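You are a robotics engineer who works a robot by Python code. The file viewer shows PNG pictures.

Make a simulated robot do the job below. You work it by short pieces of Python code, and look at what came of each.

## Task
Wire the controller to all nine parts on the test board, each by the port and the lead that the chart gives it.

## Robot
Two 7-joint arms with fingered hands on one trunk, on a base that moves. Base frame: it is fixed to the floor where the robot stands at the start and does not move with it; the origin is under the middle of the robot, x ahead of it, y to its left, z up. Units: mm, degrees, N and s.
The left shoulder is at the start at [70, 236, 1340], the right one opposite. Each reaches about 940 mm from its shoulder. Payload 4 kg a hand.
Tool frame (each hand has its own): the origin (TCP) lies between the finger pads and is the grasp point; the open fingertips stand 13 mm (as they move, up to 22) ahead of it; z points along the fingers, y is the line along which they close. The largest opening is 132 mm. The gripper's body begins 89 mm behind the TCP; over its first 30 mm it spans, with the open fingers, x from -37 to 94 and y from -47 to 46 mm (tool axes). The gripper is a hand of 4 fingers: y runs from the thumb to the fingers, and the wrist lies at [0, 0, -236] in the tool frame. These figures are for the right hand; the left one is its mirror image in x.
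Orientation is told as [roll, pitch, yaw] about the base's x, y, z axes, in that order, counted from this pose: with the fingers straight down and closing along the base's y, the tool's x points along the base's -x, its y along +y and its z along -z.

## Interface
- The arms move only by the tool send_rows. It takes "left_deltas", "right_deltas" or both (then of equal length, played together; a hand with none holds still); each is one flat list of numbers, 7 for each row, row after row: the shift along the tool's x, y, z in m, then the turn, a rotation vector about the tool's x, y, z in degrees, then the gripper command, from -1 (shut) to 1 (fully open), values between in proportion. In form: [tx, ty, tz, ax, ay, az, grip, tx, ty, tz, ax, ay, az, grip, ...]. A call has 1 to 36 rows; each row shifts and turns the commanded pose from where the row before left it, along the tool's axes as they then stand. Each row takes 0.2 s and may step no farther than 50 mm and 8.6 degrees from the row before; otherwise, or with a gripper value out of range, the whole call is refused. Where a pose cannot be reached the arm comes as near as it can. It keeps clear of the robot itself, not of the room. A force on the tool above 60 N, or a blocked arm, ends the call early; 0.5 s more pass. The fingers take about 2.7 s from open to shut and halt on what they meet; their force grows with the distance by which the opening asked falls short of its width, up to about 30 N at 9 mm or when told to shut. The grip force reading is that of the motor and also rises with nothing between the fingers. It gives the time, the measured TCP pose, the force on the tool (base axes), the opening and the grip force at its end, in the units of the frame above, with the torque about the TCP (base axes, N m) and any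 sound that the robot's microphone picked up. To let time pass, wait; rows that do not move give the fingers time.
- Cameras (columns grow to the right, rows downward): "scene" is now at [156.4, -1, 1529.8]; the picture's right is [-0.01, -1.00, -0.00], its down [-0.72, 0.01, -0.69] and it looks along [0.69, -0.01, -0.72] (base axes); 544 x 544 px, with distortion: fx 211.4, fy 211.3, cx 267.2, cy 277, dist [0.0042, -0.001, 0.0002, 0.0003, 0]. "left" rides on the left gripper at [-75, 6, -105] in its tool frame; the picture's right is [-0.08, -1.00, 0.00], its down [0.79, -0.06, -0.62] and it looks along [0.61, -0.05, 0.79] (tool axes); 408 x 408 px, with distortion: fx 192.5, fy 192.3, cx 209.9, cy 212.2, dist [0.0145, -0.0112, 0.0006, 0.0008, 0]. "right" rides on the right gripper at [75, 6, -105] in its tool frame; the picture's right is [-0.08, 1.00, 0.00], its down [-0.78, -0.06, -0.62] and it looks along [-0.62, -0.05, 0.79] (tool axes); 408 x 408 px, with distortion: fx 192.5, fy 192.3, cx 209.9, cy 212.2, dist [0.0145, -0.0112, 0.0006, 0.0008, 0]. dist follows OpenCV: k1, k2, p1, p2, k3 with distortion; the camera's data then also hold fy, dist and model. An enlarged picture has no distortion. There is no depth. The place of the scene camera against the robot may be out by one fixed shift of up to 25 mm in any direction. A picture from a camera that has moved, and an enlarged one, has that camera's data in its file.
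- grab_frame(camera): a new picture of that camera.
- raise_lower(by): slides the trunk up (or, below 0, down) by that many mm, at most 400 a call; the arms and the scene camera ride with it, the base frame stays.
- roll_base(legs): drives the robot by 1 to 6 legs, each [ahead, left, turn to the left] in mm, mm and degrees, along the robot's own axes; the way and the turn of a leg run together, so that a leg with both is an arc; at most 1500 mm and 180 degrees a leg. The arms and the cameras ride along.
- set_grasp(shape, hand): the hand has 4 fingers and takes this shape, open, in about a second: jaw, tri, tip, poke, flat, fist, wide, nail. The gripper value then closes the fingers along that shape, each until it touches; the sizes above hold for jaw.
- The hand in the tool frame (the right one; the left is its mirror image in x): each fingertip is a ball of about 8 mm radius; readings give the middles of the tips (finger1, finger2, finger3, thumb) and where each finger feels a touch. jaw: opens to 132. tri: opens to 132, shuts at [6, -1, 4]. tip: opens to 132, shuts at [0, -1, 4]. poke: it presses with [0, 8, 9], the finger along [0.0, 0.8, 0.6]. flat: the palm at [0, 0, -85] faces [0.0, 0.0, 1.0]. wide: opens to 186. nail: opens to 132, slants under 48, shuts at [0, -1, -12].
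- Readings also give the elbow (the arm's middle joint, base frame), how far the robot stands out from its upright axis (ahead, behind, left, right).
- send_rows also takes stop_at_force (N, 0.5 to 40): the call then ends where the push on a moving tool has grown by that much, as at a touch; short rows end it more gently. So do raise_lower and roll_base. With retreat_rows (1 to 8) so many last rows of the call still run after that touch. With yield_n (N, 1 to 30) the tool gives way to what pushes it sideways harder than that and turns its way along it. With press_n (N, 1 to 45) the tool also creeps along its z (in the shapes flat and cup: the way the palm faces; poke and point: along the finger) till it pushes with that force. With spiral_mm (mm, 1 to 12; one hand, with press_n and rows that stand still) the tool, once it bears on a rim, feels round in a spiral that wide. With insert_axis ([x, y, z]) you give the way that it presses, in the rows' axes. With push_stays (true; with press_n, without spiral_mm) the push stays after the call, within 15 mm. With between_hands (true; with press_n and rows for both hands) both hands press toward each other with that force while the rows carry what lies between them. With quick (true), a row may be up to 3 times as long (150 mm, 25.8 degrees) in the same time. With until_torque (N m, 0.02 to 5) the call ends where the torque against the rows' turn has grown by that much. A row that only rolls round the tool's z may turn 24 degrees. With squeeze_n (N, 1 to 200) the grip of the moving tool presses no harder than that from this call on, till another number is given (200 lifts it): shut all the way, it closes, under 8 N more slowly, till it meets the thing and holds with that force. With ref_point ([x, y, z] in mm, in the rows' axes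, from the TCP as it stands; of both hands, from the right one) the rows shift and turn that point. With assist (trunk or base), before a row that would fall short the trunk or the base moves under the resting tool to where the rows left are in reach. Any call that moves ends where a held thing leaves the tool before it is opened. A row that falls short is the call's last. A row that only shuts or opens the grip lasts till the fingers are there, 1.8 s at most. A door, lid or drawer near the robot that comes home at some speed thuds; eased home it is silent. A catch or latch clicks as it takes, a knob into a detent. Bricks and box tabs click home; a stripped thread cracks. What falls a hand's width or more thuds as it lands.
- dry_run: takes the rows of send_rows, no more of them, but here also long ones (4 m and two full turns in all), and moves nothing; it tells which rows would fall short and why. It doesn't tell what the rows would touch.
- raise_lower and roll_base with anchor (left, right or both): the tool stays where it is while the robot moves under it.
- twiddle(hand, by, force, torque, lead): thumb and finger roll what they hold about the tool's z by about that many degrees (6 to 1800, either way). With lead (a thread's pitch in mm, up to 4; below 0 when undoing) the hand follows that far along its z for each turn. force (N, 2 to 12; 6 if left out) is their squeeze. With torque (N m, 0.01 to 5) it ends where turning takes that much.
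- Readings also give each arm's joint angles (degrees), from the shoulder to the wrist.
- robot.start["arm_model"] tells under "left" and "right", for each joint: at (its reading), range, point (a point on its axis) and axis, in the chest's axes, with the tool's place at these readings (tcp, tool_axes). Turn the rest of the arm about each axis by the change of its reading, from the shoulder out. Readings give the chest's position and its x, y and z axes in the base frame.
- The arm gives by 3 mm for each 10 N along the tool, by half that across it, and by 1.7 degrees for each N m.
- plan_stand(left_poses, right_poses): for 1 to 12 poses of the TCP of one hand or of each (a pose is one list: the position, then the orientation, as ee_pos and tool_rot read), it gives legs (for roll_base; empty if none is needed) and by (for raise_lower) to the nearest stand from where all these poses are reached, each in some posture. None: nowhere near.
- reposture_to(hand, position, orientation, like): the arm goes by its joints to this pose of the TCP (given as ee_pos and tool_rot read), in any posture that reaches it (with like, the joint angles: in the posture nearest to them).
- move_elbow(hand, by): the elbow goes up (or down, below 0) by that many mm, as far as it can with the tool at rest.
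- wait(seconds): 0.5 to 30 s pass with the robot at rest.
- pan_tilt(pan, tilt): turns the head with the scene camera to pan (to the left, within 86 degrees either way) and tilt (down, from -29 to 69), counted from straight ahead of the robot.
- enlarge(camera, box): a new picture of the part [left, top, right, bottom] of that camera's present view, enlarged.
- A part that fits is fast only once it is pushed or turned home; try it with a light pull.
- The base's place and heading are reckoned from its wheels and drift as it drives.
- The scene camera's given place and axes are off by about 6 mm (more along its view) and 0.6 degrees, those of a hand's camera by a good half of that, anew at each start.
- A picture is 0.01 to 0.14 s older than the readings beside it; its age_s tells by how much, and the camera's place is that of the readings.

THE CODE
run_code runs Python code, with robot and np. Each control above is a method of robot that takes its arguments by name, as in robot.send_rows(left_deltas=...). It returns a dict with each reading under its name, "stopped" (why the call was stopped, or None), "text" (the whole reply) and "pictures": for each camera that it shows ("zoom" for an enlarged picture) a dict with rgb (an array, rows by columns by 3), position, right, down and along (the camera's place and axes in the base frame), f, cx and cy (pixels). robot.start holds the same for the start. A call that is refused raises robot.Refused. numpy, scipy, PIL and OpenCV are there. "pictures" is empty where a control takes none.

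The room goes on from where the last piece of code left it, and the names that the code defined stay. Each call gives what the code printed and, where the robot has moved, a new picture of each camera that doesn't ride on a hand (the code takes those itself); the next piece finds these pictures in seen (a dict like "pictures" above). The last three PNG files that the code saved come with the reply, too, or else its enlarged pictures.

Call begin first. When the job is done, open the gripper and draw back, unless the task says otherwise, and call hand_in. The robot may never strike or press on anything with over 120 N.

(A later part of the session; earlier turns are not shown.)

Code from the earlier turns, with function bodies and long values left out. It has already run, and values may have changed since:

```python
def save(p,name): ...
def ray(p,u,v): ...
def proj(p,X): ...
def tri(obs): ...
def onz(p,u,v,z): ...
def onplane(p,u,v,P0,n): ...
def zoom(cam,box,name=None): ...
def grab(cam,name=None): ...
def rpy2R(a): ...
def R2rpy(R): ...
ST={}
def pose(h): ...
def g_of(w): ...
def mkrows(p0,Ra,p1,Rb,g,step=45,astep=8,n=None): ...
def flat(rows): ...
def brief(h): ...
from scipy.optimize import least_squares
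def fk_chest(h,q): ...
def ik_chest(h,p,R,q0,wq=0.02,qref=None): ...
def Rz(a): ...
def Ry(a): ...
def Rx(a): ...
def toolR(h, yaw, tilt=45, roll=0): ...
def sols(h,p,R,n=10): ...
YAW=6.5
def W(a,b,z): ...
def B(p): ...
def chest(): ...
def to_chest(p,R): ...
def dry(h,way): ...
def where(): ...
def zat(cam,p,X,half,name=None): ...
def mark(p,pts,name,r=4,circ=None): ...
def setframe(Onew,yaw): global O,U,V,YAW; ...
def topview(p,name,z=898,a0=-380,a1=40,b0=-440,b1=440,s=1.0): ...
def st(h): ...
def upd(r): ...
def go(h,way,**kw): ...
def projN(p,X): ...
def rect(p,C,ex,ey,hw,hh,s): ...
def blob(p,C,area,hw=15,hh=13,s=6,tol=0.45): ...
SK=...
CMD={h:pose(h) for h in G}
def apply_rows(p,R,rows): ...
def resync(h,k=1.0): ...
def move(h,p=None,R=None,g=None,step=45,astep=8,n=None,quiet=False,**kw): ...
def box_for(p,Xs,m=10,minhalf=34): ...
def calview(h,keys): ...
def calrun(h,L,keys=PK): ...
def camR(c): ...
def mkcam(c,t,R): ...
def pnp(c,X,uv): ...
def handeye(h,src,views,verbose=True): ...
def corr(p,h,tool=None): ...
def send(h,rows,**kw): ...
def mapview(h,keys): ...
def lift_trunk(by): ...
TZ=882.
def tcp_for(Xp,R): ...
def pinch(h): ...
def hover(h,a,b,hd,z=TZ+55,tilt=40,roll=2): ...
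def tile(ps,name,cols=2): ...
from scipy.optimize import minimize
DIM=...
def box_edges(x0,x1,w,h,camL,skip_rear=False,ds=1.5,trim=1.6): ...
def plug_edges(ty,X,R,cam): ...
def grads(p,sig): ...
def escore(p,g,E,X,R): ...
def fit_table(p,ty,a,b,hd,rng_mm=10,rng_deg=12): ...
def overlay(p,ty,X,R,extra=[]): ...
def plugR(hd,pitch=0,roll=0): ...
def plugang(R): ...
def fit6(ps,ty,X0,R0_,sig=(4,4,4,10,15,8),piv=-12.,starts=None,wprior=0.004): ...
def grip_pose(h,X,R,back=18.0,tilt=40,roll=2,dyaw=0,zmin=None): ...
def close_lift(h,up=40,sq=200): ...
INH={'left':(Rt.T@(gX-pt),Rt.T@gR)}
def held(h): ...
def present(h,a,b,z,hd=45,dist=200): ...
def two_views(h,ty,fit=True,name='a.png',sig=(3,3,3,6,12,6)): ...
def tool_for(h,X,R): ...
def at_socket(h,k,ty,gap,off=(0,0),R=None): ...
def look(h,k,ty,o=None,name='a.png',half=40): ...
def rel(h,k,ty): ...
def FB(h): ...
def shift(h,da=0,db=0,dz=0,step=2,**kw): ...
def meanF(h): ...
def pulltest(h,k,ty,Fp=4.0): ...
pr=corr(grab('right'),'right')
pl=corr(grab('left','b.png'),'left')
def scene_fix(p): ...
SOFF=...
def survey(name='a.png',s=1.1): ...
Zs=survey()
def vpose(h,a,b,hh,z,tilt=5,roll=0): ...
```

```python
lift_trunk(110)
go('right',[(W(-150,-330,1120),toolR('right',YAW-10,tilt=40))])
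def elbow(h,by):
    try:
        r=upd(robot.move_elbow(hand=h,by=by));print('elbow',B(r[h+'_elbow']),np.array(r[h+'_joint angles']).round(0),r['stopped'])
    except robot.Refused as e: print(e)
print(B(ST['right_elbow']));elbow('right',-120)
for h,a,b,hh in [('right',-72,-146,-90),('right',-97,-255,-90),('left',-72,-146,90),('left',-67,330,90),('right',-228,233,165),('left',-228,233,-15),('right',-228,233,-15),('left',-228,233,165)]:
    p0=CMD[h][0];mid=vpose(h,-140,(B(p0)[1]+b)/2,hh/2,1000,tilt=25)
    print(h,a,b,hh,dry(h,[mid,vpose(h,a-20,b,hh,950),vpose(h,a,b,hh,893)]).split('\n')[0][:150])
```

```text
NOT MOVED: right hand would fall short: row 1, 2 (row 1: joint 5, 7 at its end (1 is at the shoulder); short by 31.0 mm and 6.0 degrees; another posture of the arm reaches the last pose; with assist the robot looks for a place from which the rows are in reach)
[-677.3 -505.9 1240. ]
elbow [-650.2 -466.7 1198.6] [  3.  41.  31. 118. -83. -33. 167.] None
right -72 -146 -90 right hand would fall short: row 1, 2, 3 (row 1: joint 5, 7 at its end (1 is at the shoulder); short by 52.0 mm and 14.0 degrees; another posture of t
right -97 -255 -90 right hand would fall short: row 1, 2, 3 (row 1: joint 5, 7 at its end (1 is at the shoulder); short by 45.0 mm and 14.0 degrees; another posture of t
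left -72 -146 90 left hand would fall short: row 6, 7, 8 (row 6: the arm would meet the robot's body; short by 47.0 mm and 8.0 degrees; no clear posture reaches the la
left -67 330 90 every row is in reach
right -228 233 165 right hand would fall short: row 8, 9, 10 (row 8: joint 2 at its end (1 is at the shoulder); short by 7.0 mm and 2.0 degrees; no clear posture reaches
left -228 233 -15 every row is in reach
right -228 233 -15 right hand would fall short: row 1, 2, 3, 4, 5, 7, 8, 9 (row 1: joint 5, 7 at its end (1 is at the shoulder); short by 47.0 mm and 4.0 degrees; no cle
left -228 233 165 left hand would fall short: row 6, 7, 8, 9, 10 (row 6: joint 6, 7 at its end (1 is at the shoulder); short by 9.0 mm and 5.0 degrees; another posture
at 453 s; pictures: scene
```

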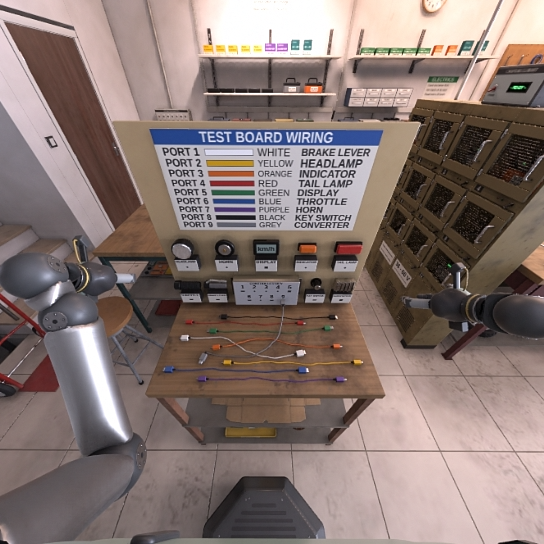

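```python
NICE=[15,0,0,110,0,-90,90]
def fk_world(h,q):
    c,C=chest();p,R,pts=fk_chest(h,q);return c+C@p,C@R,[c+C@x for x in pts]
def ik_world(h,p,R,like=NICE,wq=0.05):
    return ik_chest(h,*to_chest(p,R),np.array(like,float),wq=wq,qref=like)
def repost(h,p,R,like=NICE,amax=-70,zmin=950):
    q,e=ik_world(h,p,R,like);q0=np.array(ST[h+'_joint angles']);P=[]
    for t in np.linspace(0,1,21):
        pt,Rt,pts=fk_world(h,q0+t*(q-q0));s=1 if h=='right' else -1
        P+=[B(pt+Rt@np.array(x)) for x in([0,0,13],[0,111,-10],[s*94,0,-100],[0,-60,-50])]
    P=np.array(P);print('q',q.round(0),'e %.1f'%e,'amax %.0f zmin %.0f b %.0f..%.0f'%(P[:,0].max(),P[:,2].min(),P[:,1].min(),P[:,1].max()))
    if e>5 or P[:,0].max()>amax or P[:,2].min()<zmin: print('NOT MOVED');return False
    try: r=upd(robot.reposture_to(hand=h,position=[float(x) for x in p],orientation=[float(x) for x in R2rpy(R)],like=[float(x) for x in q]))
    except robot.Refused as ex: print('REFUSED',ex);return False
    CMD[h]=(np.array(p,float),R);print(h,B(pose(h)[0]),np.array(r[h+'_joint angles']).round(0),r['stopped']);return not r['stopped']
repost('right',W(-220,-350,1120),toolR('right',YAW-5,tilt=40))
for h,a,b,hh in [('right',-72,-146,-90),('right',-97,-255,-90),('right',-97,-255,90)]:
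    p0=CMD[h][0];mid=vpose(h,-160,(B(p0)[1]+b)/2,hh/2,1000,tilt=20)
    print(h,a,b,hh,dry(h,[mid,vpose(h,a-20,b,hh,950),vpose(h,a,b,hh,893)]).split('\n')[0][:150])
```

```text
q [  7. -14.  26. 128.   3. -90.  62.] e 0.0 amax -136 zmin 1110 b -541..-287
REFUSED it found no way there; nothing moved
right -72 -146 -90 right hand would fall short: row 1, 2, 3, 4, 5, 6, 7 (row 1: joint 5, 7 at its end (1 is at the shoulder); short by 39.0 mm and 11.0 degrees; another 
right -97 -255 -90 right hand would fall short: row 1, 2, 3, 4, 5, 6, 7, 8 (row 1: joint 5, 7 at its end (1 is at the shoulder); short by 32.0 mm and 10.0 degrees; anoth
right -97 -255 90 every row is in reach
at 453 s; pictures: scene
```

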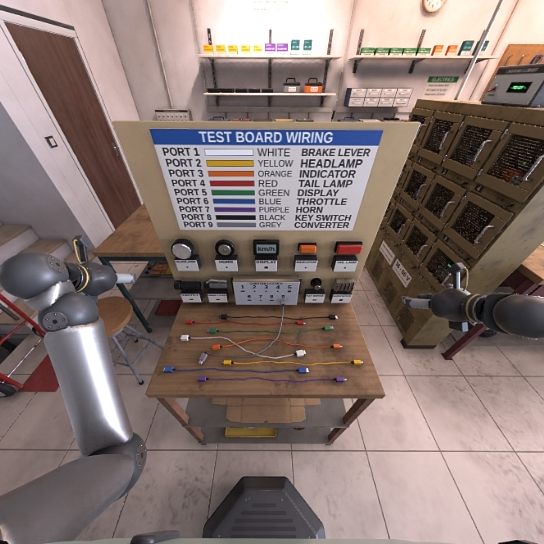

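```python
NICE=[15,12,-10,115,0,-90,95]
ok=repost('right',W(-190,-250,1080),toolR('right',YAW,tilt=35))
for h,a,b,hh in [('right',-72,-146,-90),('right',-97,-255,-90),('right',-97,-255,90)]:
    p0=CMD[h][0];mid=vpose(h,-160,(B(p0)[1]+b)/2,hh/2,1000,tilt=20)
    print(h,a,b,hh,dry(h,[mid,vpose(h,a-20,b,hh,950),vpose(h,a,b,hh,893)]).split('\n')[0][:150])
```

```text
q [  3.  -3.   5. 120.  -0. -88.  85.] e 0.0 amax -129 zmin 1069 b -533..-190
right [-190.5 -250.1 1080.8] [  2.  -2.   4. 121.  -0. -88.  86.] None
right -72 -146 -90 every row is in reach
right -97 -255 -90 every row is in reach
right -97 -255 90 every row is in reach
at 457 s; pictures: scene
```

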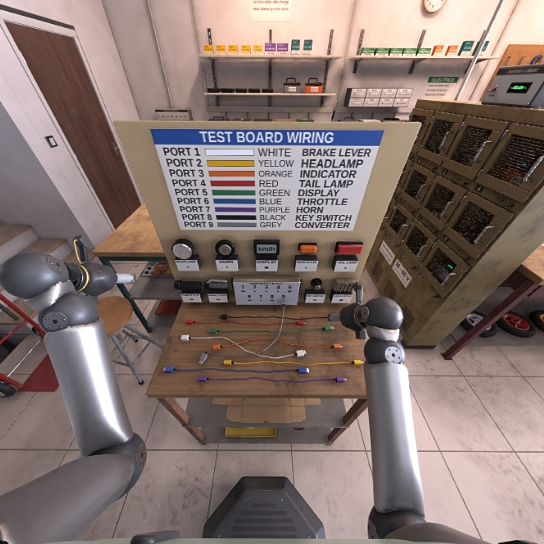

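```python
def locate(h,ty,a,b,hd,rng_mm=9,rng_deg=12,name='a.png',half=42):
    # a,b: rough centre of the body
    p=corr(grab(h),h);z=corr(zat(h,p,W(a,b,TZ+7),half),h)
    x,s=fit_table(z,ty,a+12*np.cos(np.radians(hd)),b+12*np.sin(np.radians(hd)),hd,rng_mm,rng_deg)
    X,R=W(x[0],x[1],TZ+7.3),plugR(x[2]);print('located front',x,'score %.2f'%s)
    if name: tile([p,overlay(z,ty,X,R)],name)
    return X,R,z
go('right',[vpose('right',-160,-250,-45,1000,tilt=20),vpose('right',-100,-255,-90,935)],g=g_of(32))
X,R,z=locate('right','sq',-97,-255,-85)
```

```text
right B [-161.8 -249.4 1004.7] err [-0.1  0.3  0.8] 0.2 deg F [ 0.4 -1.  -0.2] w 32.7 q [  20.   16.  -24.   95.   21. -100.  136.] stop 
right B [-100.7 -253.7  939.2] err [0.3 1.  0. ] 0.1 deg F [0.2 0.4 0.4] w 32.7 q [ 38.   1.  -9.  54.  33. -92. 153.] stop 
located front [ -96.7 -268.5  -85.2] score 0.60
at 460 s; pictures: scene, a.png
```

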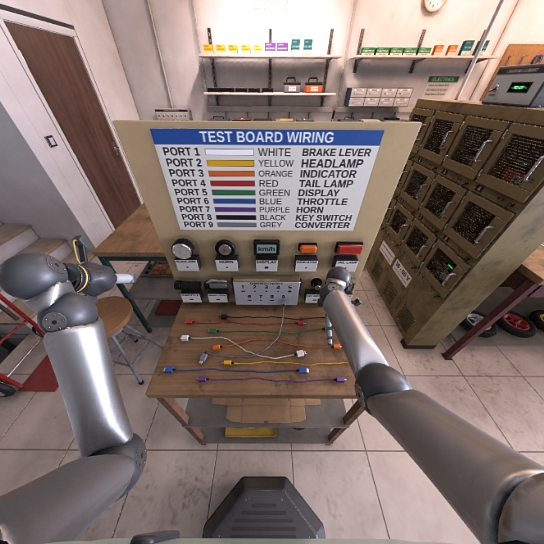

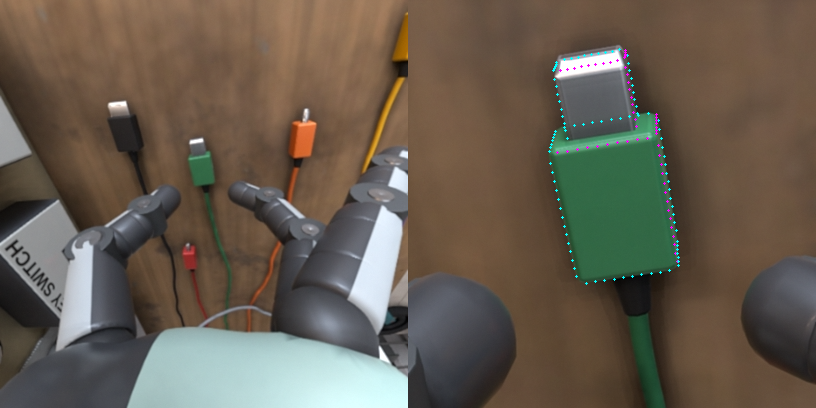

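```python
def pick(h,X,R,back=18,tilt=40,roll=2,flip=False,dyaw=0,up=40,sq=200,zmin=None,w=30):
    p,Rt=grip_pose(h,X,R,back=back,tilt=tilt,roll=roll,dyaw=dyaw+(180 if flip else 0),zmin=zmin)
    if not go(h,[(p+[0,0,22],Rt)],g=g_of(w),step=20,quiet=True): return False
    r=move(h,p,Rt,step=4,stop_at_force=3,quiet=True)
    if r['stopped']:
        dz=pose(h)[0][2]-p[2];print('touched %.1f above'%dz)
        if dz>4.5: return False
    e=p-pose(h)[0];e[2]=0
    print('pinch at',B(pinch(h)),'rel plug',R.T@(pinch(h)-X))
    pt,Rt=pose(h);INH[h]=(Rt.T@(X-pt),Rt.T@R)
    close_lift(h,up=up,sq=sq);return ST[h+'_grip_width']>8
def place(h,a,b,hd,zlift=18,w=30,up=45,back=12):
    # body centre to a,b with heading hd
    R=plugR(hd);X=W(a,b,TZ+7.3)+back*R[:,0];p,Rt=tool_for(h,X,R)
    if not go(h,[(p+[0,0,max(zlift,CMD[h][0][2]-p[2])],Rt)],step=15,astep=6,quiet=True): return False
    move(h,p+[0,0,8],Rt,step=8,quiet=True)
    move(h,p+[0,0,1],Rt,step=3,stop_at_force=2.5,quiet=True);print('release at',B(held(h)[0]))
    send(h,[[0,0,0,0,0,0,g_of(w)]]);upd(robot.wait(seconds=0.5))
    shift(h,0,0,up,step=10);return True
if pick('right',X,R,back=13,tilt=5,roll=3,up=22,sq=25):
    place('right',-138,-255,-92)
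    X,R,z=locate('right','sq',-138,-255,-92)
```

```text
pinch at [ -97.2 -255.6  892.5] rel plug [-13.    0.6   3.2]
[[24.3, 78.7, 4.7], [0.4, 15.5, 3.3], [-22.7, 78.2, 3.9], [-0.1, -14.8, 1.4]] w 17.1 gf 24.4 [None, [0.6, 10.2, 4.5], None, [0.1, -8.5, 2.8]] F [0.8, 0.1, 0.1]
release at [-139.4 -266.7  891.2]
located front [-140.7 -267.2  -93.3] score 0.63
at 474 s; pictures: scene, a.png
```

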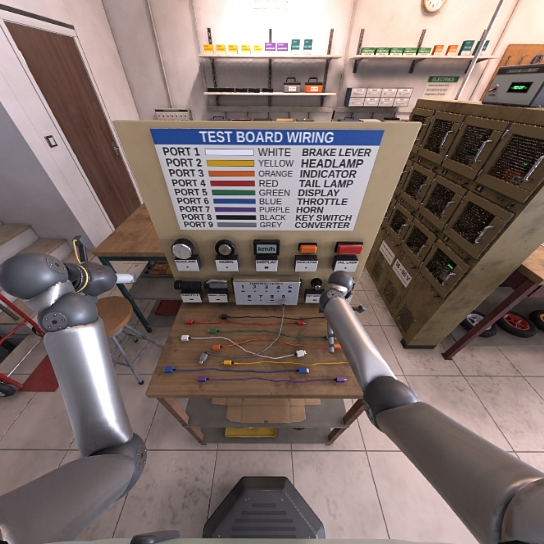

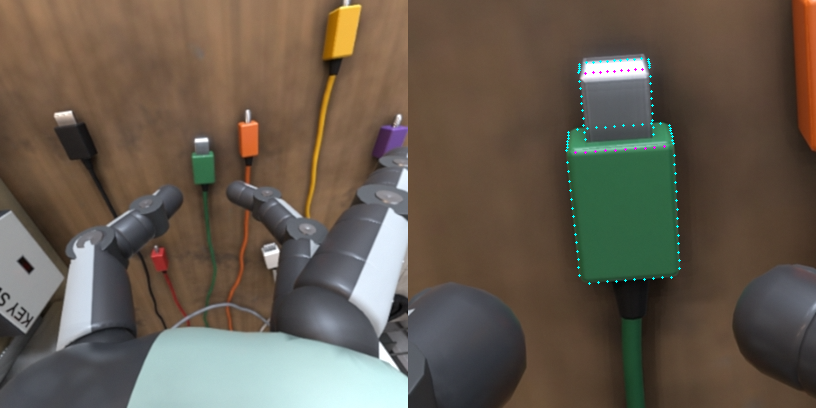

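```python
go('right',[vpose('right',-120,-160,-90,945),vpose('right',-78,-150,-90,935)],g=g_of(26))
X,R,z=locate('right','round',-72,-146,-90)
```

```text
right B [-120.7 -158.1  950.1] err [0.3 1.5 0.9] 0.3 deg F [-0.2 -0.3 -0.5] w 25.3 q [ 37.  -4. -22.  57.  49. -97. 151.] stop 
right B [ -79. -149.  938.] err [-0.   0.7 -1.2] 0.2 deg F [ 0.2 -0.3  0.1] w 25.4 q [ 46.  -9. -12.  39.  38. -85. 157.] stop 
located front [ -72.3 -158.5  -90.6] score 0.62
at 477 s; pictures: scene, a.png
```

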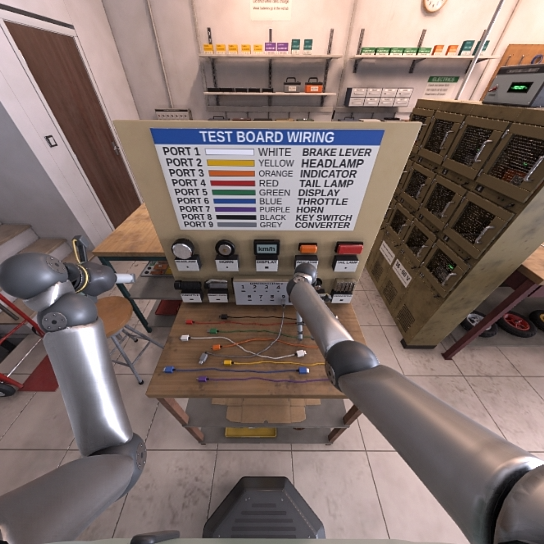

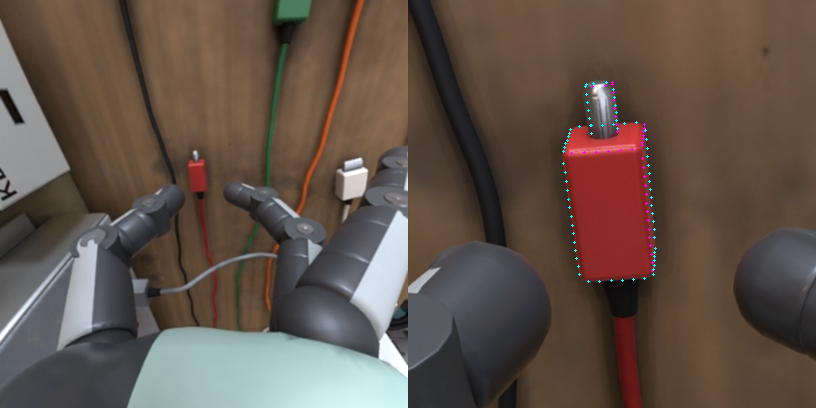

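```python
if pick('right',X,R,back=13,tilt=5,roll=2,up=20,sq=25,zmin=TZ+11.5,w=25):
    place('right',-152,-146,-97,w=25)
    X,R,z=locate('right','round',-152,-146,-97)
go('right',[vpose('right',-140,-260,-45,1000,tilt=20),vpose('right',-110,-260,0,985,tilt=40)],g=g_of(30))
pr=corr(grab('right'),'right');topview(pr,'b.png',z=TZ+7,a0=-260,a1=40,b0=-420,b1=-40,s=1.8)
```

```text
pinch at [ -73.  -146.8  894.3] rel plug [-11.6  -0.8   5. ]
[[22.8, 80.3, 2.7], [0.3, 13.5, 4.6], [-23.4, 79.2, 3.5], [0.0, -11.7, 2.1]] w 9.0 gf 25.4 [None, [-0.6, 8.0, 4.0], None, [0.3, -6.6, 2.7]] F [-0.3, -0.3, -0.4]
release at [-153.  -158.   888.2]
located front [-157.2 -160.4  -99.7] score 0.66
right B [-142.5 -261.  1006.8] err [-0.8 -1.3  2.9] 0.4 deg F [-0.6 -1.2 -0.5] w 30.5 q [  28.   17.  -36.   86.   59. -101.  106.] stop 
right B [-114.  -261.   989.5] err [-1.3  0.   1.3] 0.3 deg F [-0.6  0.4  0.1] w 30.5 q [  8.  -9.  12.  99.   4. -65.  72.] stop
at 496 s; pictures: scene, a.png, b.png
```

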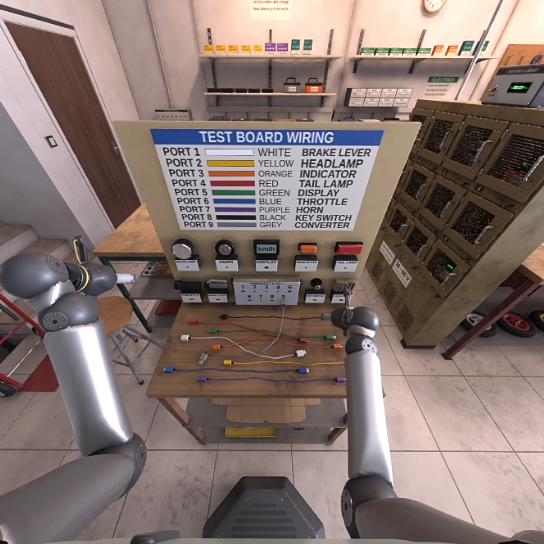

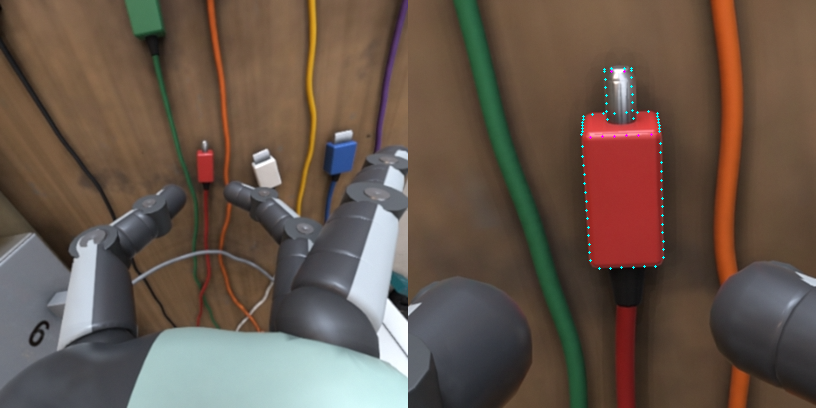

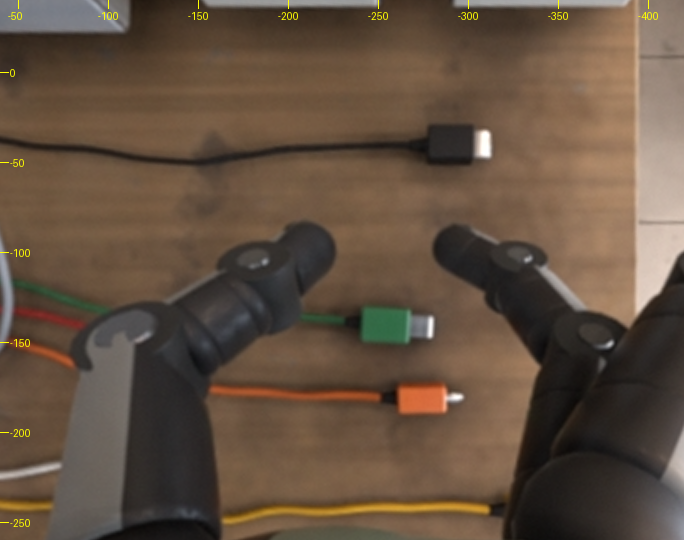

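```python
Rr=toolR('right',YAW,tilt=40,roll=2.5)
go('right',[(tcp_for(W(-30,-259,930),Rr),Rr),(tcp_for(W(-18,-259,905),Rr),Rr)],step=15)
r=move('right',tcp_for(W(-18,-259,886),Rr),Rr,step=3,stop_at_force=2.5);print(B(pinch('right')),ST.get('right_touch'))
shift('right',0,0,1.0)
pr=corr(grab('right'),'right');z1=zat('right',pr,W(-40,-270,890),70)
r=shift('right',-50,0,0,step=4,stop_at_force=6)
pr=corr(grab('right'),'right');z2=zat('right',pr,W(-70,-270,890),70);tile([z1,z2],'a.png')
```

```text
right B [ -32.9 -258.   934.7] err [-0.2  1.9  1.4] 0.2 deg F [0.  0.  0.5] w 30.5 q [ 20.  -6.  10.  74.   7. -52.  71.] stop 
right B [ -20.2 -260.9  907.6] err [ 0.5 -1.1 -0.7] 0.2 deg F [0.6 1.1 0.1] w 30.5 q [ 23.  -6.  11.  65.   6. -46.  72.] stop 
right B [ -19.2 -259.5  896.5] err [1.5 0.4 7.2] 0.1 deg F [-1.3 -0.6  0.8] w 29.1 q [ 23.  -6.  12.  62.   5. -44.  72.] stop stopped in row 7 (right hand): the force on the tool changed by as much as was asked; the 
[ -16.5 -258.6  893.2] [None, None, None, [-6.1, -27.4, 15.1]]
at 504 s; pictures: scene, a.png
```

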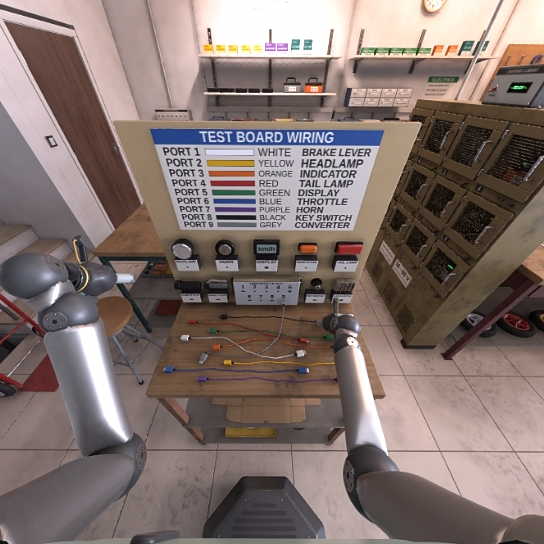

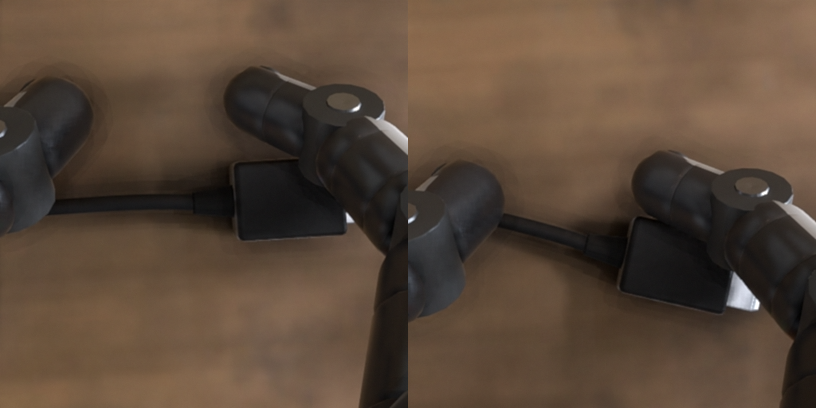

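```python
shift('right',3,0,0);shift('right',0,0,45,step=12)
go('right',[vpose('right',-110,-285,-50,960,tilt=20),vpose('right',-90,-290,-100,935)],g=g_of(32))
X,R,z=locate('right','flat',-88,-290,-104)
```

```text
right B [-111.5 -284.   963.6] err [ 0.2  0.5 -0.3] 0.3 deg F [-0.2 -0.6 -0.4] w 30.6 q [ 32.   2. -18.  67.  72. -82.  83.] stop 
right B [ -91.6 -289.5  938.6] err [-0.7 -0.  -0.6] 0.3 deg F [ 0.8 -0.2  0.5] w 30.6 q [ 52.  -5.   8.  31.  64. -74. 125.] stop 
located front [ -90.1 -297.6 -103.4] score 0.44
at 511 s; pictures: scene, a.png
```

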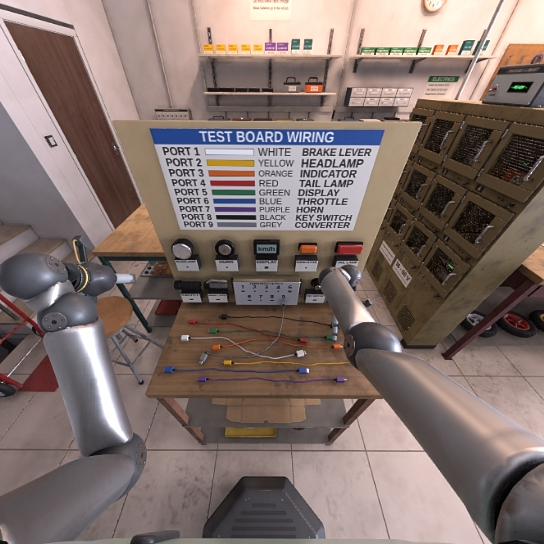

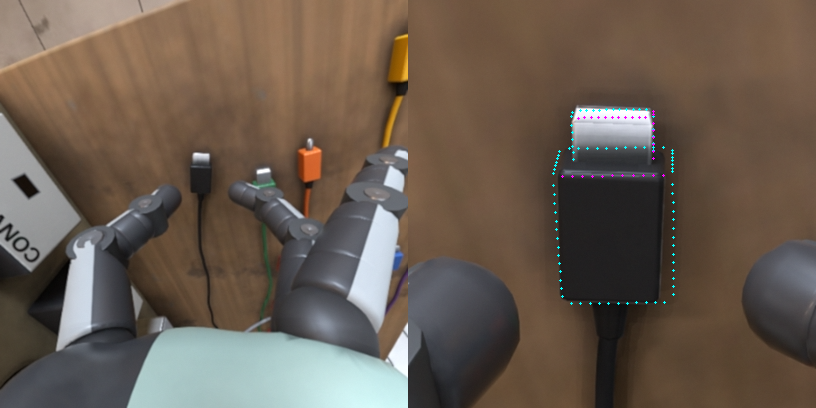

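```python
def fit_dims(p,ty,X,R,keys=('w','Lt','wt','L')):
    g=grads(p,1.6);x0=np.r_[B(X)[:2],plugang(R)[0],[DIM[ty][k] for k in keys]]
    def f(y):
        for k,v in zip(keys,y[3:]): DIM[ty][k]=float(v)
        Xx,Rr=W(y[0],y[1],TZ+7.3),plugR(y[2]);return -escore(p,g,plug_edges(ty,Xx,Rr,p),Xx,Rr)
    s=minimize(f,x0,method='Nelder-Mead',options=dict(initial_simplex=x0+np.vstack([np.zeros(len(x0)),np.diag([.4,.4,1]+[.5]*len(keys))]),maxfev=900));f(s.x);print(s.x,-s.fun)
    return W(s.x[0],s.x[1],TZ+7.3),plugR(s.x[2])
DIM['flat']['w']=17.8
x,s=fit_table(z,'flat',-90,-297.6,-103.4,3,6);X,R=fit_dims(z,'flat',W(x[0],x[1],TZ+7.3),plugR(x[2]));print(DIM['flat'])
im0=overlay(z,'flat',X,R)
if pick('right',X,R,back=13,tilt=5,roll=3,up=22,sq=25):
    place('right',-78,-262,12)
    X,R,z=locate('right','flat',-78,-262,5,rng_deg=24,name=None)
    tile([im0,overlay(z,'flat',X,R)],'a.png')
```

```text
[ -89.8 -297.6 -106.5   18.2    8.5   13.7   24.5] 0.5684806229391205
{'L': 24.532698568132318, 'w': 18.186935465463087, 'h': 14.6, 'Lt': 8.532427337710335, 'wt': 13.68100959215473, 'ht': 4.5}
pinch at [ -86.5 -284.8  892.4] rel plug [-13.2  -0.4   3.1]
[[22.3, 78.2, 3.2], [0.1, 13.8, 5.5], [-23.1, 83.6, 1.3], [0.0, -15.5, 2.3]] w 15.6 gf 25.3 [None, [0.0, 9.7, 3.9], None, [-0.3, -9.2, 2.2]] F [0.2, 0.4, -0.5]
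release at [ -65.8 -258.7  889.5]
located front [ -78.6 -273.   -47.1] score 0.19
at 528 s; pictures: scene, a.png
```

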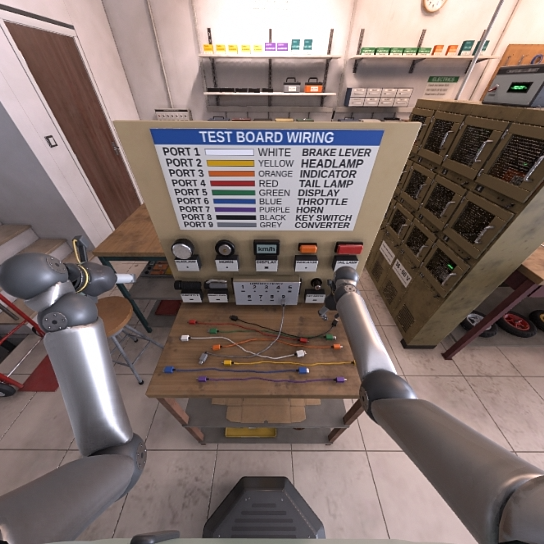

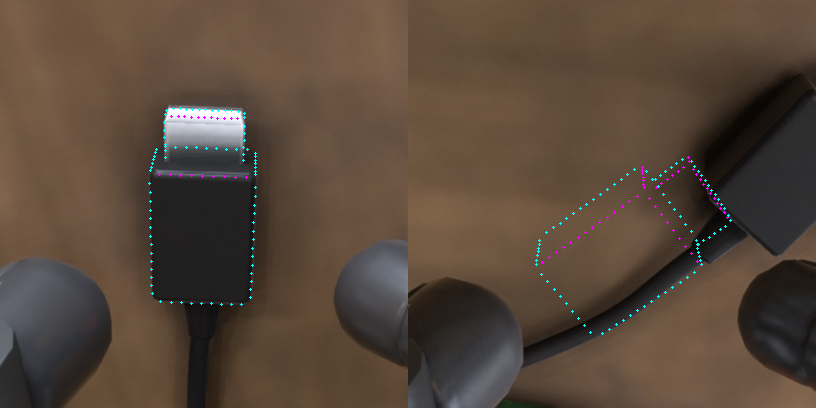

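```python
go('right',[vpose('right',-90,-280,-10,985,tilt=40)])
pr=corr(grab('right'),'right');topview(pr,'b.png',z=TZ+7,a0=-200,a1=40,b0=-420,b1=-40,s=1.8)
Zs=scene_fix(zoom('scene',[135,220,395,480]));topview(Zs,'a.png',z=TZ+7,a0=-360,a1=40,b0=-420,b1=420,s=1.1)
```

```text
right B [ -94.4 -281.6  988. ] err [-1.6 -1.1 -0.2] 0.4 deg F [ 1.6 -0.1  0.5] w 30.4 q [ 10.  -3.   4.  94.  17. -63.  78.] stop
at 530 s; pictures: scene, b.png, a.png
```

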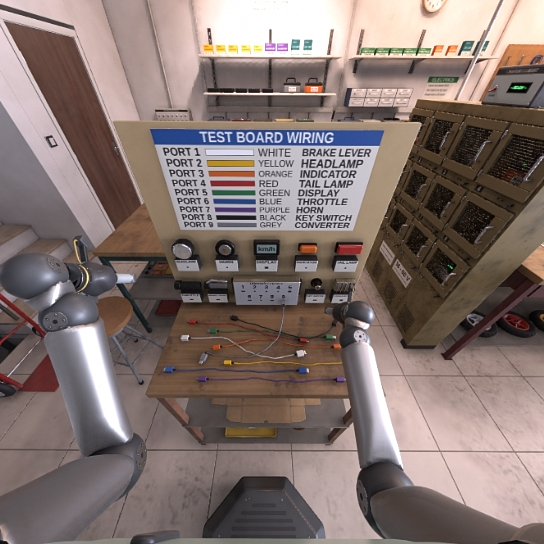

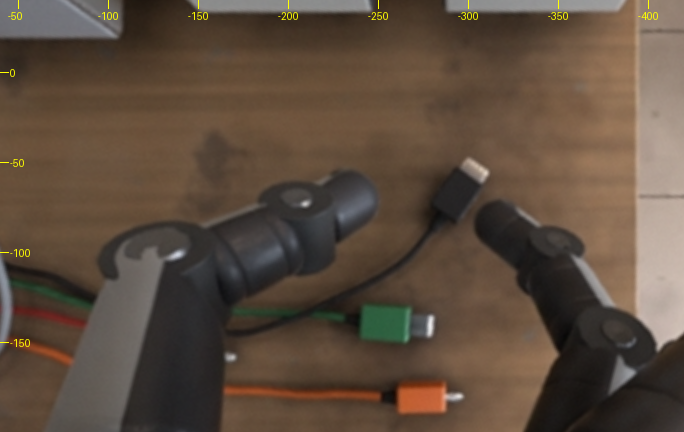

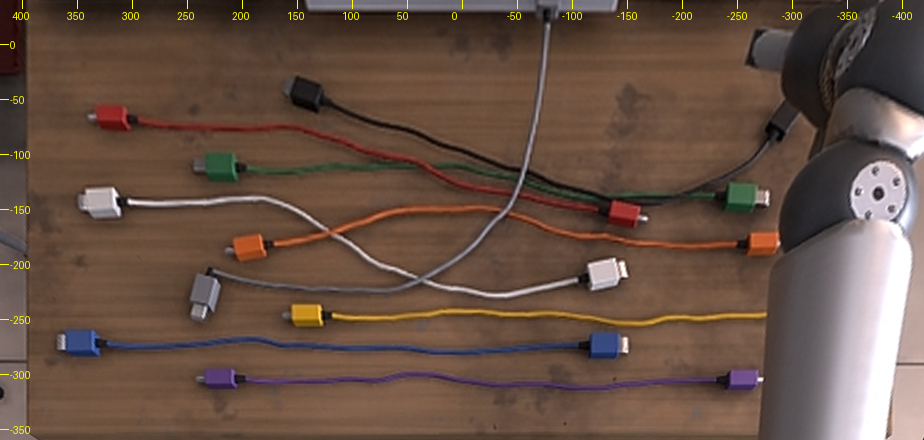

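```python
go('right',[hover('right',-72,-292,-35,z=TZ+50)],g=g_of(30))
X,R,z=locate('right','flat',-68,-294,-35)
p,Rt=grip_pose('right',X,R,back=18,tilt=40,roll=2.5,zmin=TZ+11.5);print(dry('right',[(p,Rt)]))
```

```text
right B [ -73.3 -290.4  936. ] err [1.4 0.8 0.7] 0.2 deg F [-0.3 -0.2  0.3] w 30.4 q [ 21.  -2. -12.  70.  49. -53.  88.] stop 
located front [ -58.1 -300.   -35.3] score 0.53
every row is in reach
right fingertips at the last pose, as now bent (base frame): [[844.0, -403.0, 925.0], [882.0, -333.0, 894.0], [818.0, -382.0, 893.0], [907.0, -292.0, 893.0]]
at 531 s; pictures: scene, a.png
```

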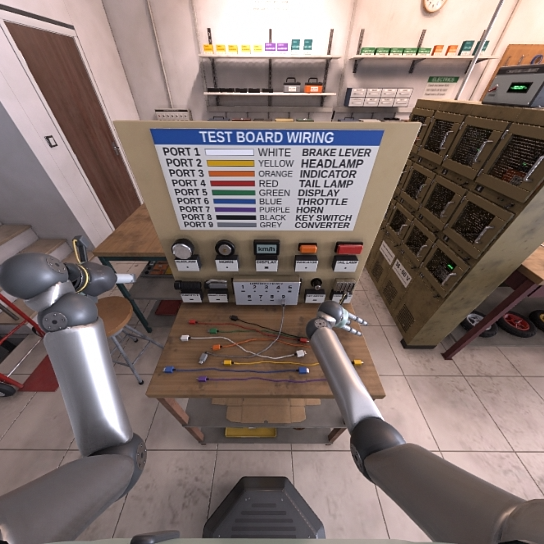

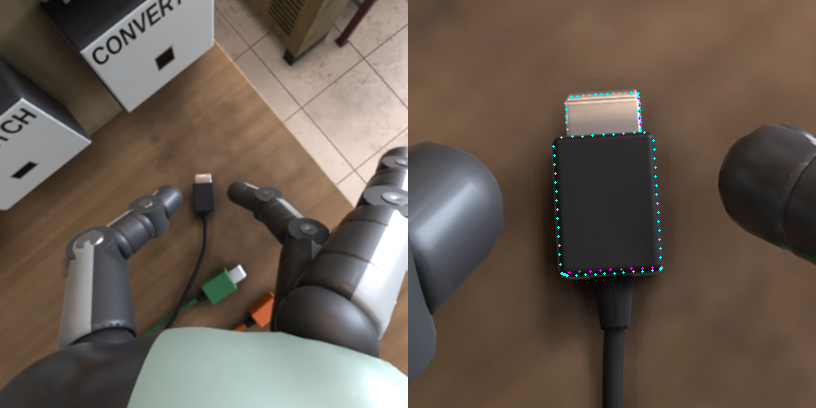

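```python
ok=pick('right',X,R,back=19,tilt=48,roll=3,up=40,zmin=TZ+11.8)
X,R=held('right');pr=corr(grab('right'),'right');z=corr(zat('right',pr,X-8*R[:,0],40),'right');tile([pr,overlay(z,'flat',X,R,[pinch('right')])],'a.png')
ph,po=present('right',-110,-150,1010,hd=25)
print(dry('right',[ph]).split('\n')[0]);print(dry('left',[(W(-200,200,1080),toolR('left',YAW-35,tilt=60)),po]).split('\n')[0]);print(B(po[0]))
```

```text
pinch at [ -74.2 -288.3  895.4] rel plug [-19.8   0.3   6.1]
[[23.1, 78.9, 2.0], [1.1, 13.1, 6.8], [-23.3, 83.2, 2.0], [-0.3, -8.6, -0.9]] w 12.2 gf 30.7 [None, [-1.9, 12.1, 13.8], None, [-3.2, -5.4, 5.8]] F [0.3, 0.4, 0.8]
every row is in reach
left hand would fall short: row 2, 3, 4, 5, 6 (row 2: the arm would meet the robot's body; short by 43.0 mm and 8.0 degrees; another posture of the arm reaches the last pose; with assist the robot looks for a place from which the rows are in reach)
[-144.8  -54.4  938.8]
at 537 s; pictures: scene, a.png
```

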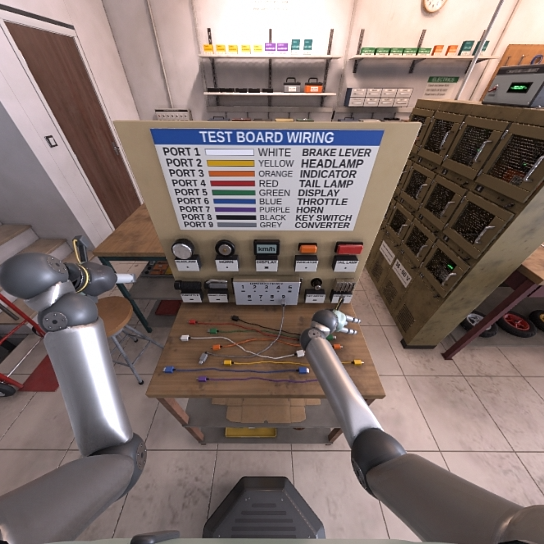

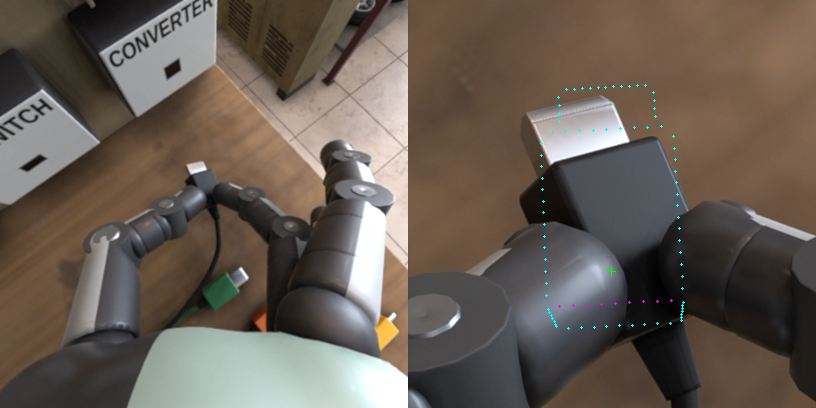

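```python
Rr=toolR('right',YAW-25,tilt=30,roll=4)
move('right',tcp_for(W(-85,-280,912),Rr),Rr,step=8,astep=4)
r=move('right',tcp_for(W(-85,-280,897),Rr),Rr,step=3,stop_at_force=2.5)
send('right',[[0,0,0,0,0,0,g_of(22)]]);send('right',[[0,0,0,0,0,0,g_of(34)]]);upd(robot.wait(seconds=0.5))
shift('right',0,0,40,step=10)
pr=corr(grab('right'),'right');topview(pr,'b.png',z=TZ+7,a0=-160,a1=0,b0=-380,b1=-180,s=3)
```

```text
right B [ -86.9 -278.3  915.2] err [ 0.3  1.5 -0.5] 0.2 deg F [-0.2  0.5 -0.4] w 12.2 q [ 21.  -1.  -9.  72.  41. -62.  82.] stop 
right B [ -87.7 -278.7  905.4] err [-0.5  1.   4.7] 0.3 deg F [-0.1  0.4  0.7] w 12.2 q [ 21.  -2.  -8.  70.  39. -61.  83.] stop stopped in row 5 (right hand): the force on the tool changed by as much as was asked; the
at 544 s; pictures: scene, b.png
```

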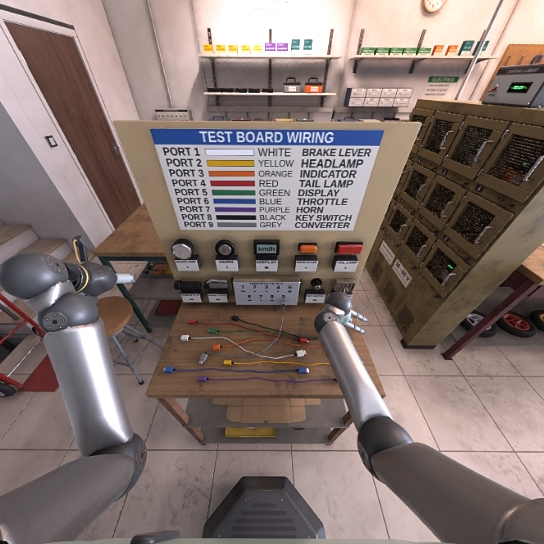

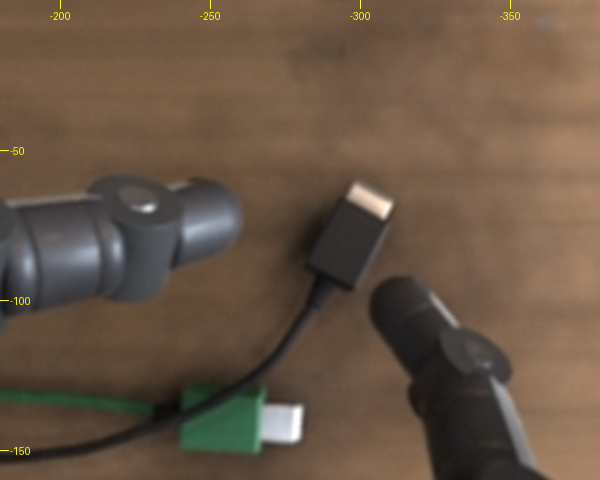

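```python
go('right',[(W(-150,-345,925),toolR('right',YAW+45,tilt=70,roll=5))],g=g_of(60))
pr=corr(grab('right'),'right');zs=corr(zat('right',pr,W(-81,-297,889),34),'right')
go('right',[hover('right',-95,-310,0,z=TZ+60),hover('right',-85,-296,-28,z=TZ+50)],g=g_of(30))
X,R,z=locate('right','flat',-81,-297,-28,name=None)
def fit_dims2(ps,ty,X,R,keys=('w','Lt','h','L','ht')):
    gs=[grads(p,1.6) for p in ps];x0=np.r_[B(X)[:2],plugang(R)[0],0,[DIM[ty][k] for k in keys]]
    def f(y):
        for k,v in zip(keys,y[4:]): DIM[ty][k]=float(v)
        Xx,Rr=W(y[0],y[1],TZ+y[3]+DIM[ty]['h']/2),plugR(y[2]);return -np.mean([escore(p,g,plug_edges(ty,Xx,Rr,p),Xx,Rr) for p,g in zip(ps,gs)])
    best=None
    for dz,hh in[(0,14.6),(0,12),(2,12),(-1,14),(1,13)]:
        x=x0.copy();x[3]=dz;x[6]=hh
        for _ in range(2):
            s=minimize(f,x,method='Nelder-Mead',options=dict(initial_simplex=x+np.vstack([np.zeros(len(x0)),np.diag([.5,.5,1,1]+[.6]*len(keys))]),maxfev=700));x=s.x
        print(s.x,round(-s.fun,3))
        if best is None or s.fun<best.fun: best=s
    y=best.x;f(y);return W(y[0],y[1],TZ+y[3]+DIM[ty]['h']/2),plugR(y[2])
X,R=fit_dims2([z,zs],'flat',X,R)
tile([overlay(z,'flat',X,R),overlay(zs,'flat',X,R)],'a.png')
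```

```text
right B [-149.9 -348.2  925.3] err [ 0.1 -3.2  0.3] 0.5 deg F [-0.4  0.8  0.1] w 59.4 q [ 23.  22.  41.  31. -79. -17.  56.] stop 
right B [ -99.7 -310.7  946.2] err [-2.   0.1  0.9] 0.4 deg F [-0.4  0.1 -0.7] w 30.3 q [ 10.  -5.  18.  89.  -6. -58.  76.] stop 
right B [ -86.2 -295.2  935. ] err [ 1.6  0.3 -0.3] 0.4 deg F [ 0.  -0.1 -0.8] w 30.6 q [ 16.  -4.  -5.  78.  42. -52.  80.] stop 
located front [ -70.6 -300.6  -29.1] score 0.44
[ -70.4 -300.7  -29.5   -1.7   18.8    6.6   13.7   24.5    6.6] 0.408
[ -70.5 -300.6  -29.3   -1.4   18.7    7.4   13.9   24.3    1.3] 0.425
[ -70.5 -300.5  -29.    -0.7   18.7    7.4   13.1   24.3    0.7] 0.423
[ -70.5 -300.5  -29.3   -1.7   18.7    7.    14.2   24.3    4.1] 0.41
[ -70.5 -300.5  -29.2   -1.    18.7    7.    13.3   24.3    3.2] 0.413
at 550 s; pictures: scene, a.png
```

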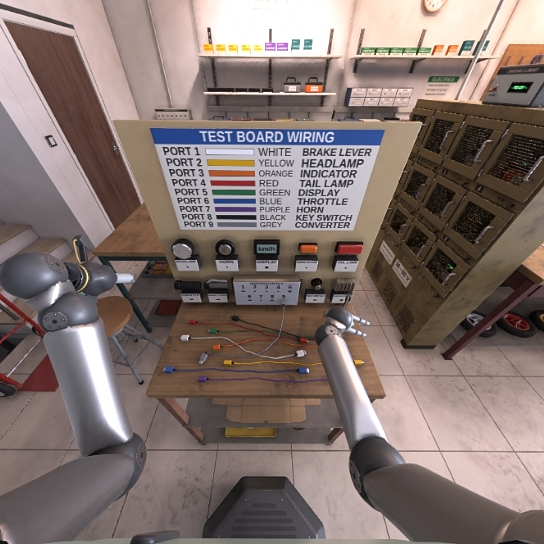

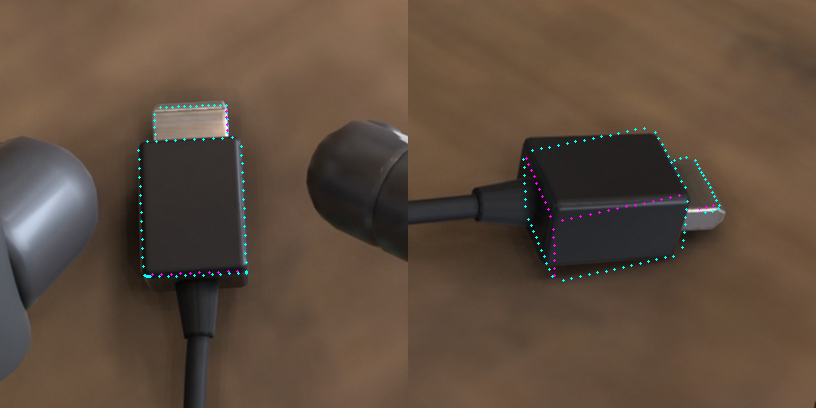

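```python
DIM['flat'].update(w=18.4,h=14.4,Lt=8.5,ht=4.5,L=24.4,wt=13.8)
X,R,s=fit6([z,zs],'flat',W(-70.5,-300.5,888.5),plugR(-29.2,8),sig=(2,2,2,4,8,3),piv=0);print(B(X),plugang(R),s)
im0=[overlay(z,'flat',X,R),overlay(zs,'flat',X,R)]
def pick(h,X,R,back=18,tilt=40,roll=2,flip=False,dyaw=0,up=40,sq=200,w=28,feel=True,ty=None):
    p,Rt=grip_pose(h,X,R,back=back,tilt=tilt,roll=roll,dyaw=dyaw+(180 if flip else 0),zmin=0)
    if not go(h,[(p+[0,0,26],Rt)],g=g_of(w),step=20,quiet=True): return False
    move(h,p+[0,0,18],Rt,step=4,quiet=True)
    e=p+[0,0,18]-(pose(h)[0]+CMD[h][0])/2;e[2]=0
    r=move(h,p+e+[0,0,-0.5],Rt,step=3,stop_at_force=2.5,quiet=True)
    d=R.T@(pinch(h)-X);print('pinch at',B(pinch(h)),'rel plug',d,ST.get(h+'_touch'))
    if d[2]>5.0: print('too high, not closed');return False
    pt,Rt=pose(h);INH[h]=(Rt.T@(X-pt),Rt.T@R)
    close_lift(h,up=up,sq=sq);return ST[h+'_grip_width']>8
ok=pick('right',X,R,back=18.5,tilt=42,roll=2)
X,R=held('right');pr=corr(grab('right'),'right');z=corr(zat('right',pr,X-8*R[:,0],40),'right');tile(im0+[pr,overlay(z,'flat',X,R,[pinch('right')])],'a.png')
```

```text
[ -71.2 -300.2  886.5] [-28.8   8.8  -0.8] 0.4599111724885554
right B [ -89.1 -291.2  895.4] err [ 1.4 -0.3  3.4] 0.4 deg F [ 1.2 -0.1  0.1] w 28.8 q [ 14.  -5.  -3.  72.  37. -43.  85.] stop stopped in row 7 (right hand): the force on the tool changed by as much as was asked; the 
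pinch at [ -86.2 -291.8  892.2] rel plug [-17.8   0.2   3. ] None
[[23.4, 81.2, 2.8], [0.2, 14.2, 3.7], [-23.0, 81.5, 1.4], [-0.1, -15.9, 2.2]] w 16.7 gf 29.7 [None, [0.1, 9.1, 3.8], None, [0.5, -10.1, 1.7]] F [-0.1, -0.7, 0.2]
at 557 s; pictures: scene, a.png
```

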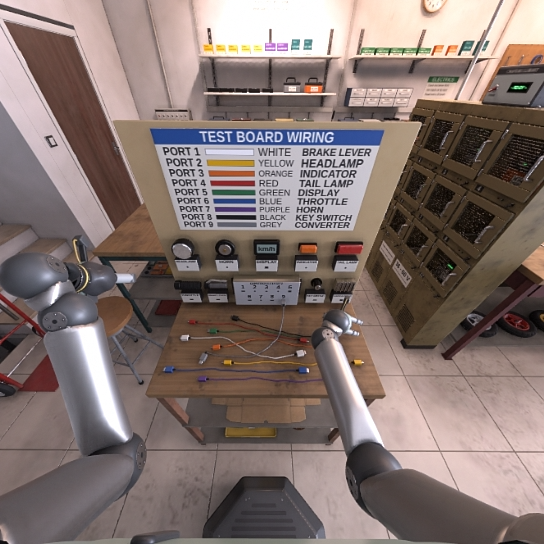

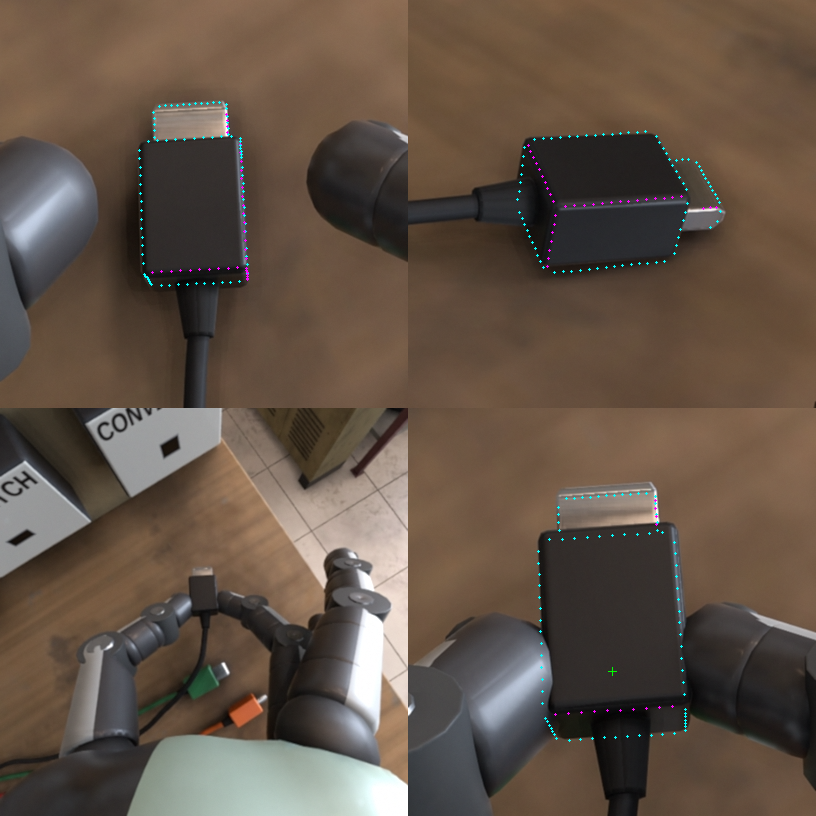

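```python
TZ=880.5
ph,po=present('right',-110,-170,1040,hd=30)
go('right',[(W(-110,-240,980),toolR('right',YAW,tilt=42)),ph],step=20,astep=5)
print(B(po[0]))
for way in ([(W(-150,250,1100),toolR('left',YAW-10,tilt=30)),(W(-160,60,1020),toolR('left',YAW-50,tilt=50)),po],[(W(-120,300,1050),toolR('left',YAW,tilt=45)),(W(-160,60,1020),toolR('left',YAW-60,tilt=60)),po]):
    if go('left',way,g=g_of(50)): break
za,zb,p2=two_views('right','flat');save(p2,'b.png')
```

```text
right B [-111.5 -240.1  978.2] err [-1.5 -0.1 -1.8] 0.8 deg F [0.4 0.2 0.5] w 17.1 q [  5.  -8.   7.  98.   6. -60.  75.] stop 
right B [-115.  -173.2 1041. ] err [-3.1 -0.9 -2.1] 0.2 deg F [ 0.  -0.8 -0.5] w 17.1 q [ 17.  13.   3.  96. -67. -54. 131.] stop 
[-153.   -77.8  968.8]
NOT MOVED: left hand would fall short: row 4, 5, 6, 7, 8 (row 4: the arm would meet the robot's body; short by 12.0 mm and 2.0 degrees; another posture of the arm reaches the last pose; with assist the robot looks for a place from which the rows are in reach)
NOT MOVED: left hand would fall short: row 2, 3, 4, 5, 6, 7, 8, 9 (row 2: the arm would meet the robot's body; short by 28.0 mm and 1.0 degrees; another posture of the arm reaches the last pose; with assist the robot looks for a place from which the rows are in reach)
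fit [ -96.3 -162.9 1035.4] [31.6  7.7  2.3] 0.24 in tool [12.1  0.5 18.4]
at 562 s; pictures: scene, a.png, b.png
```

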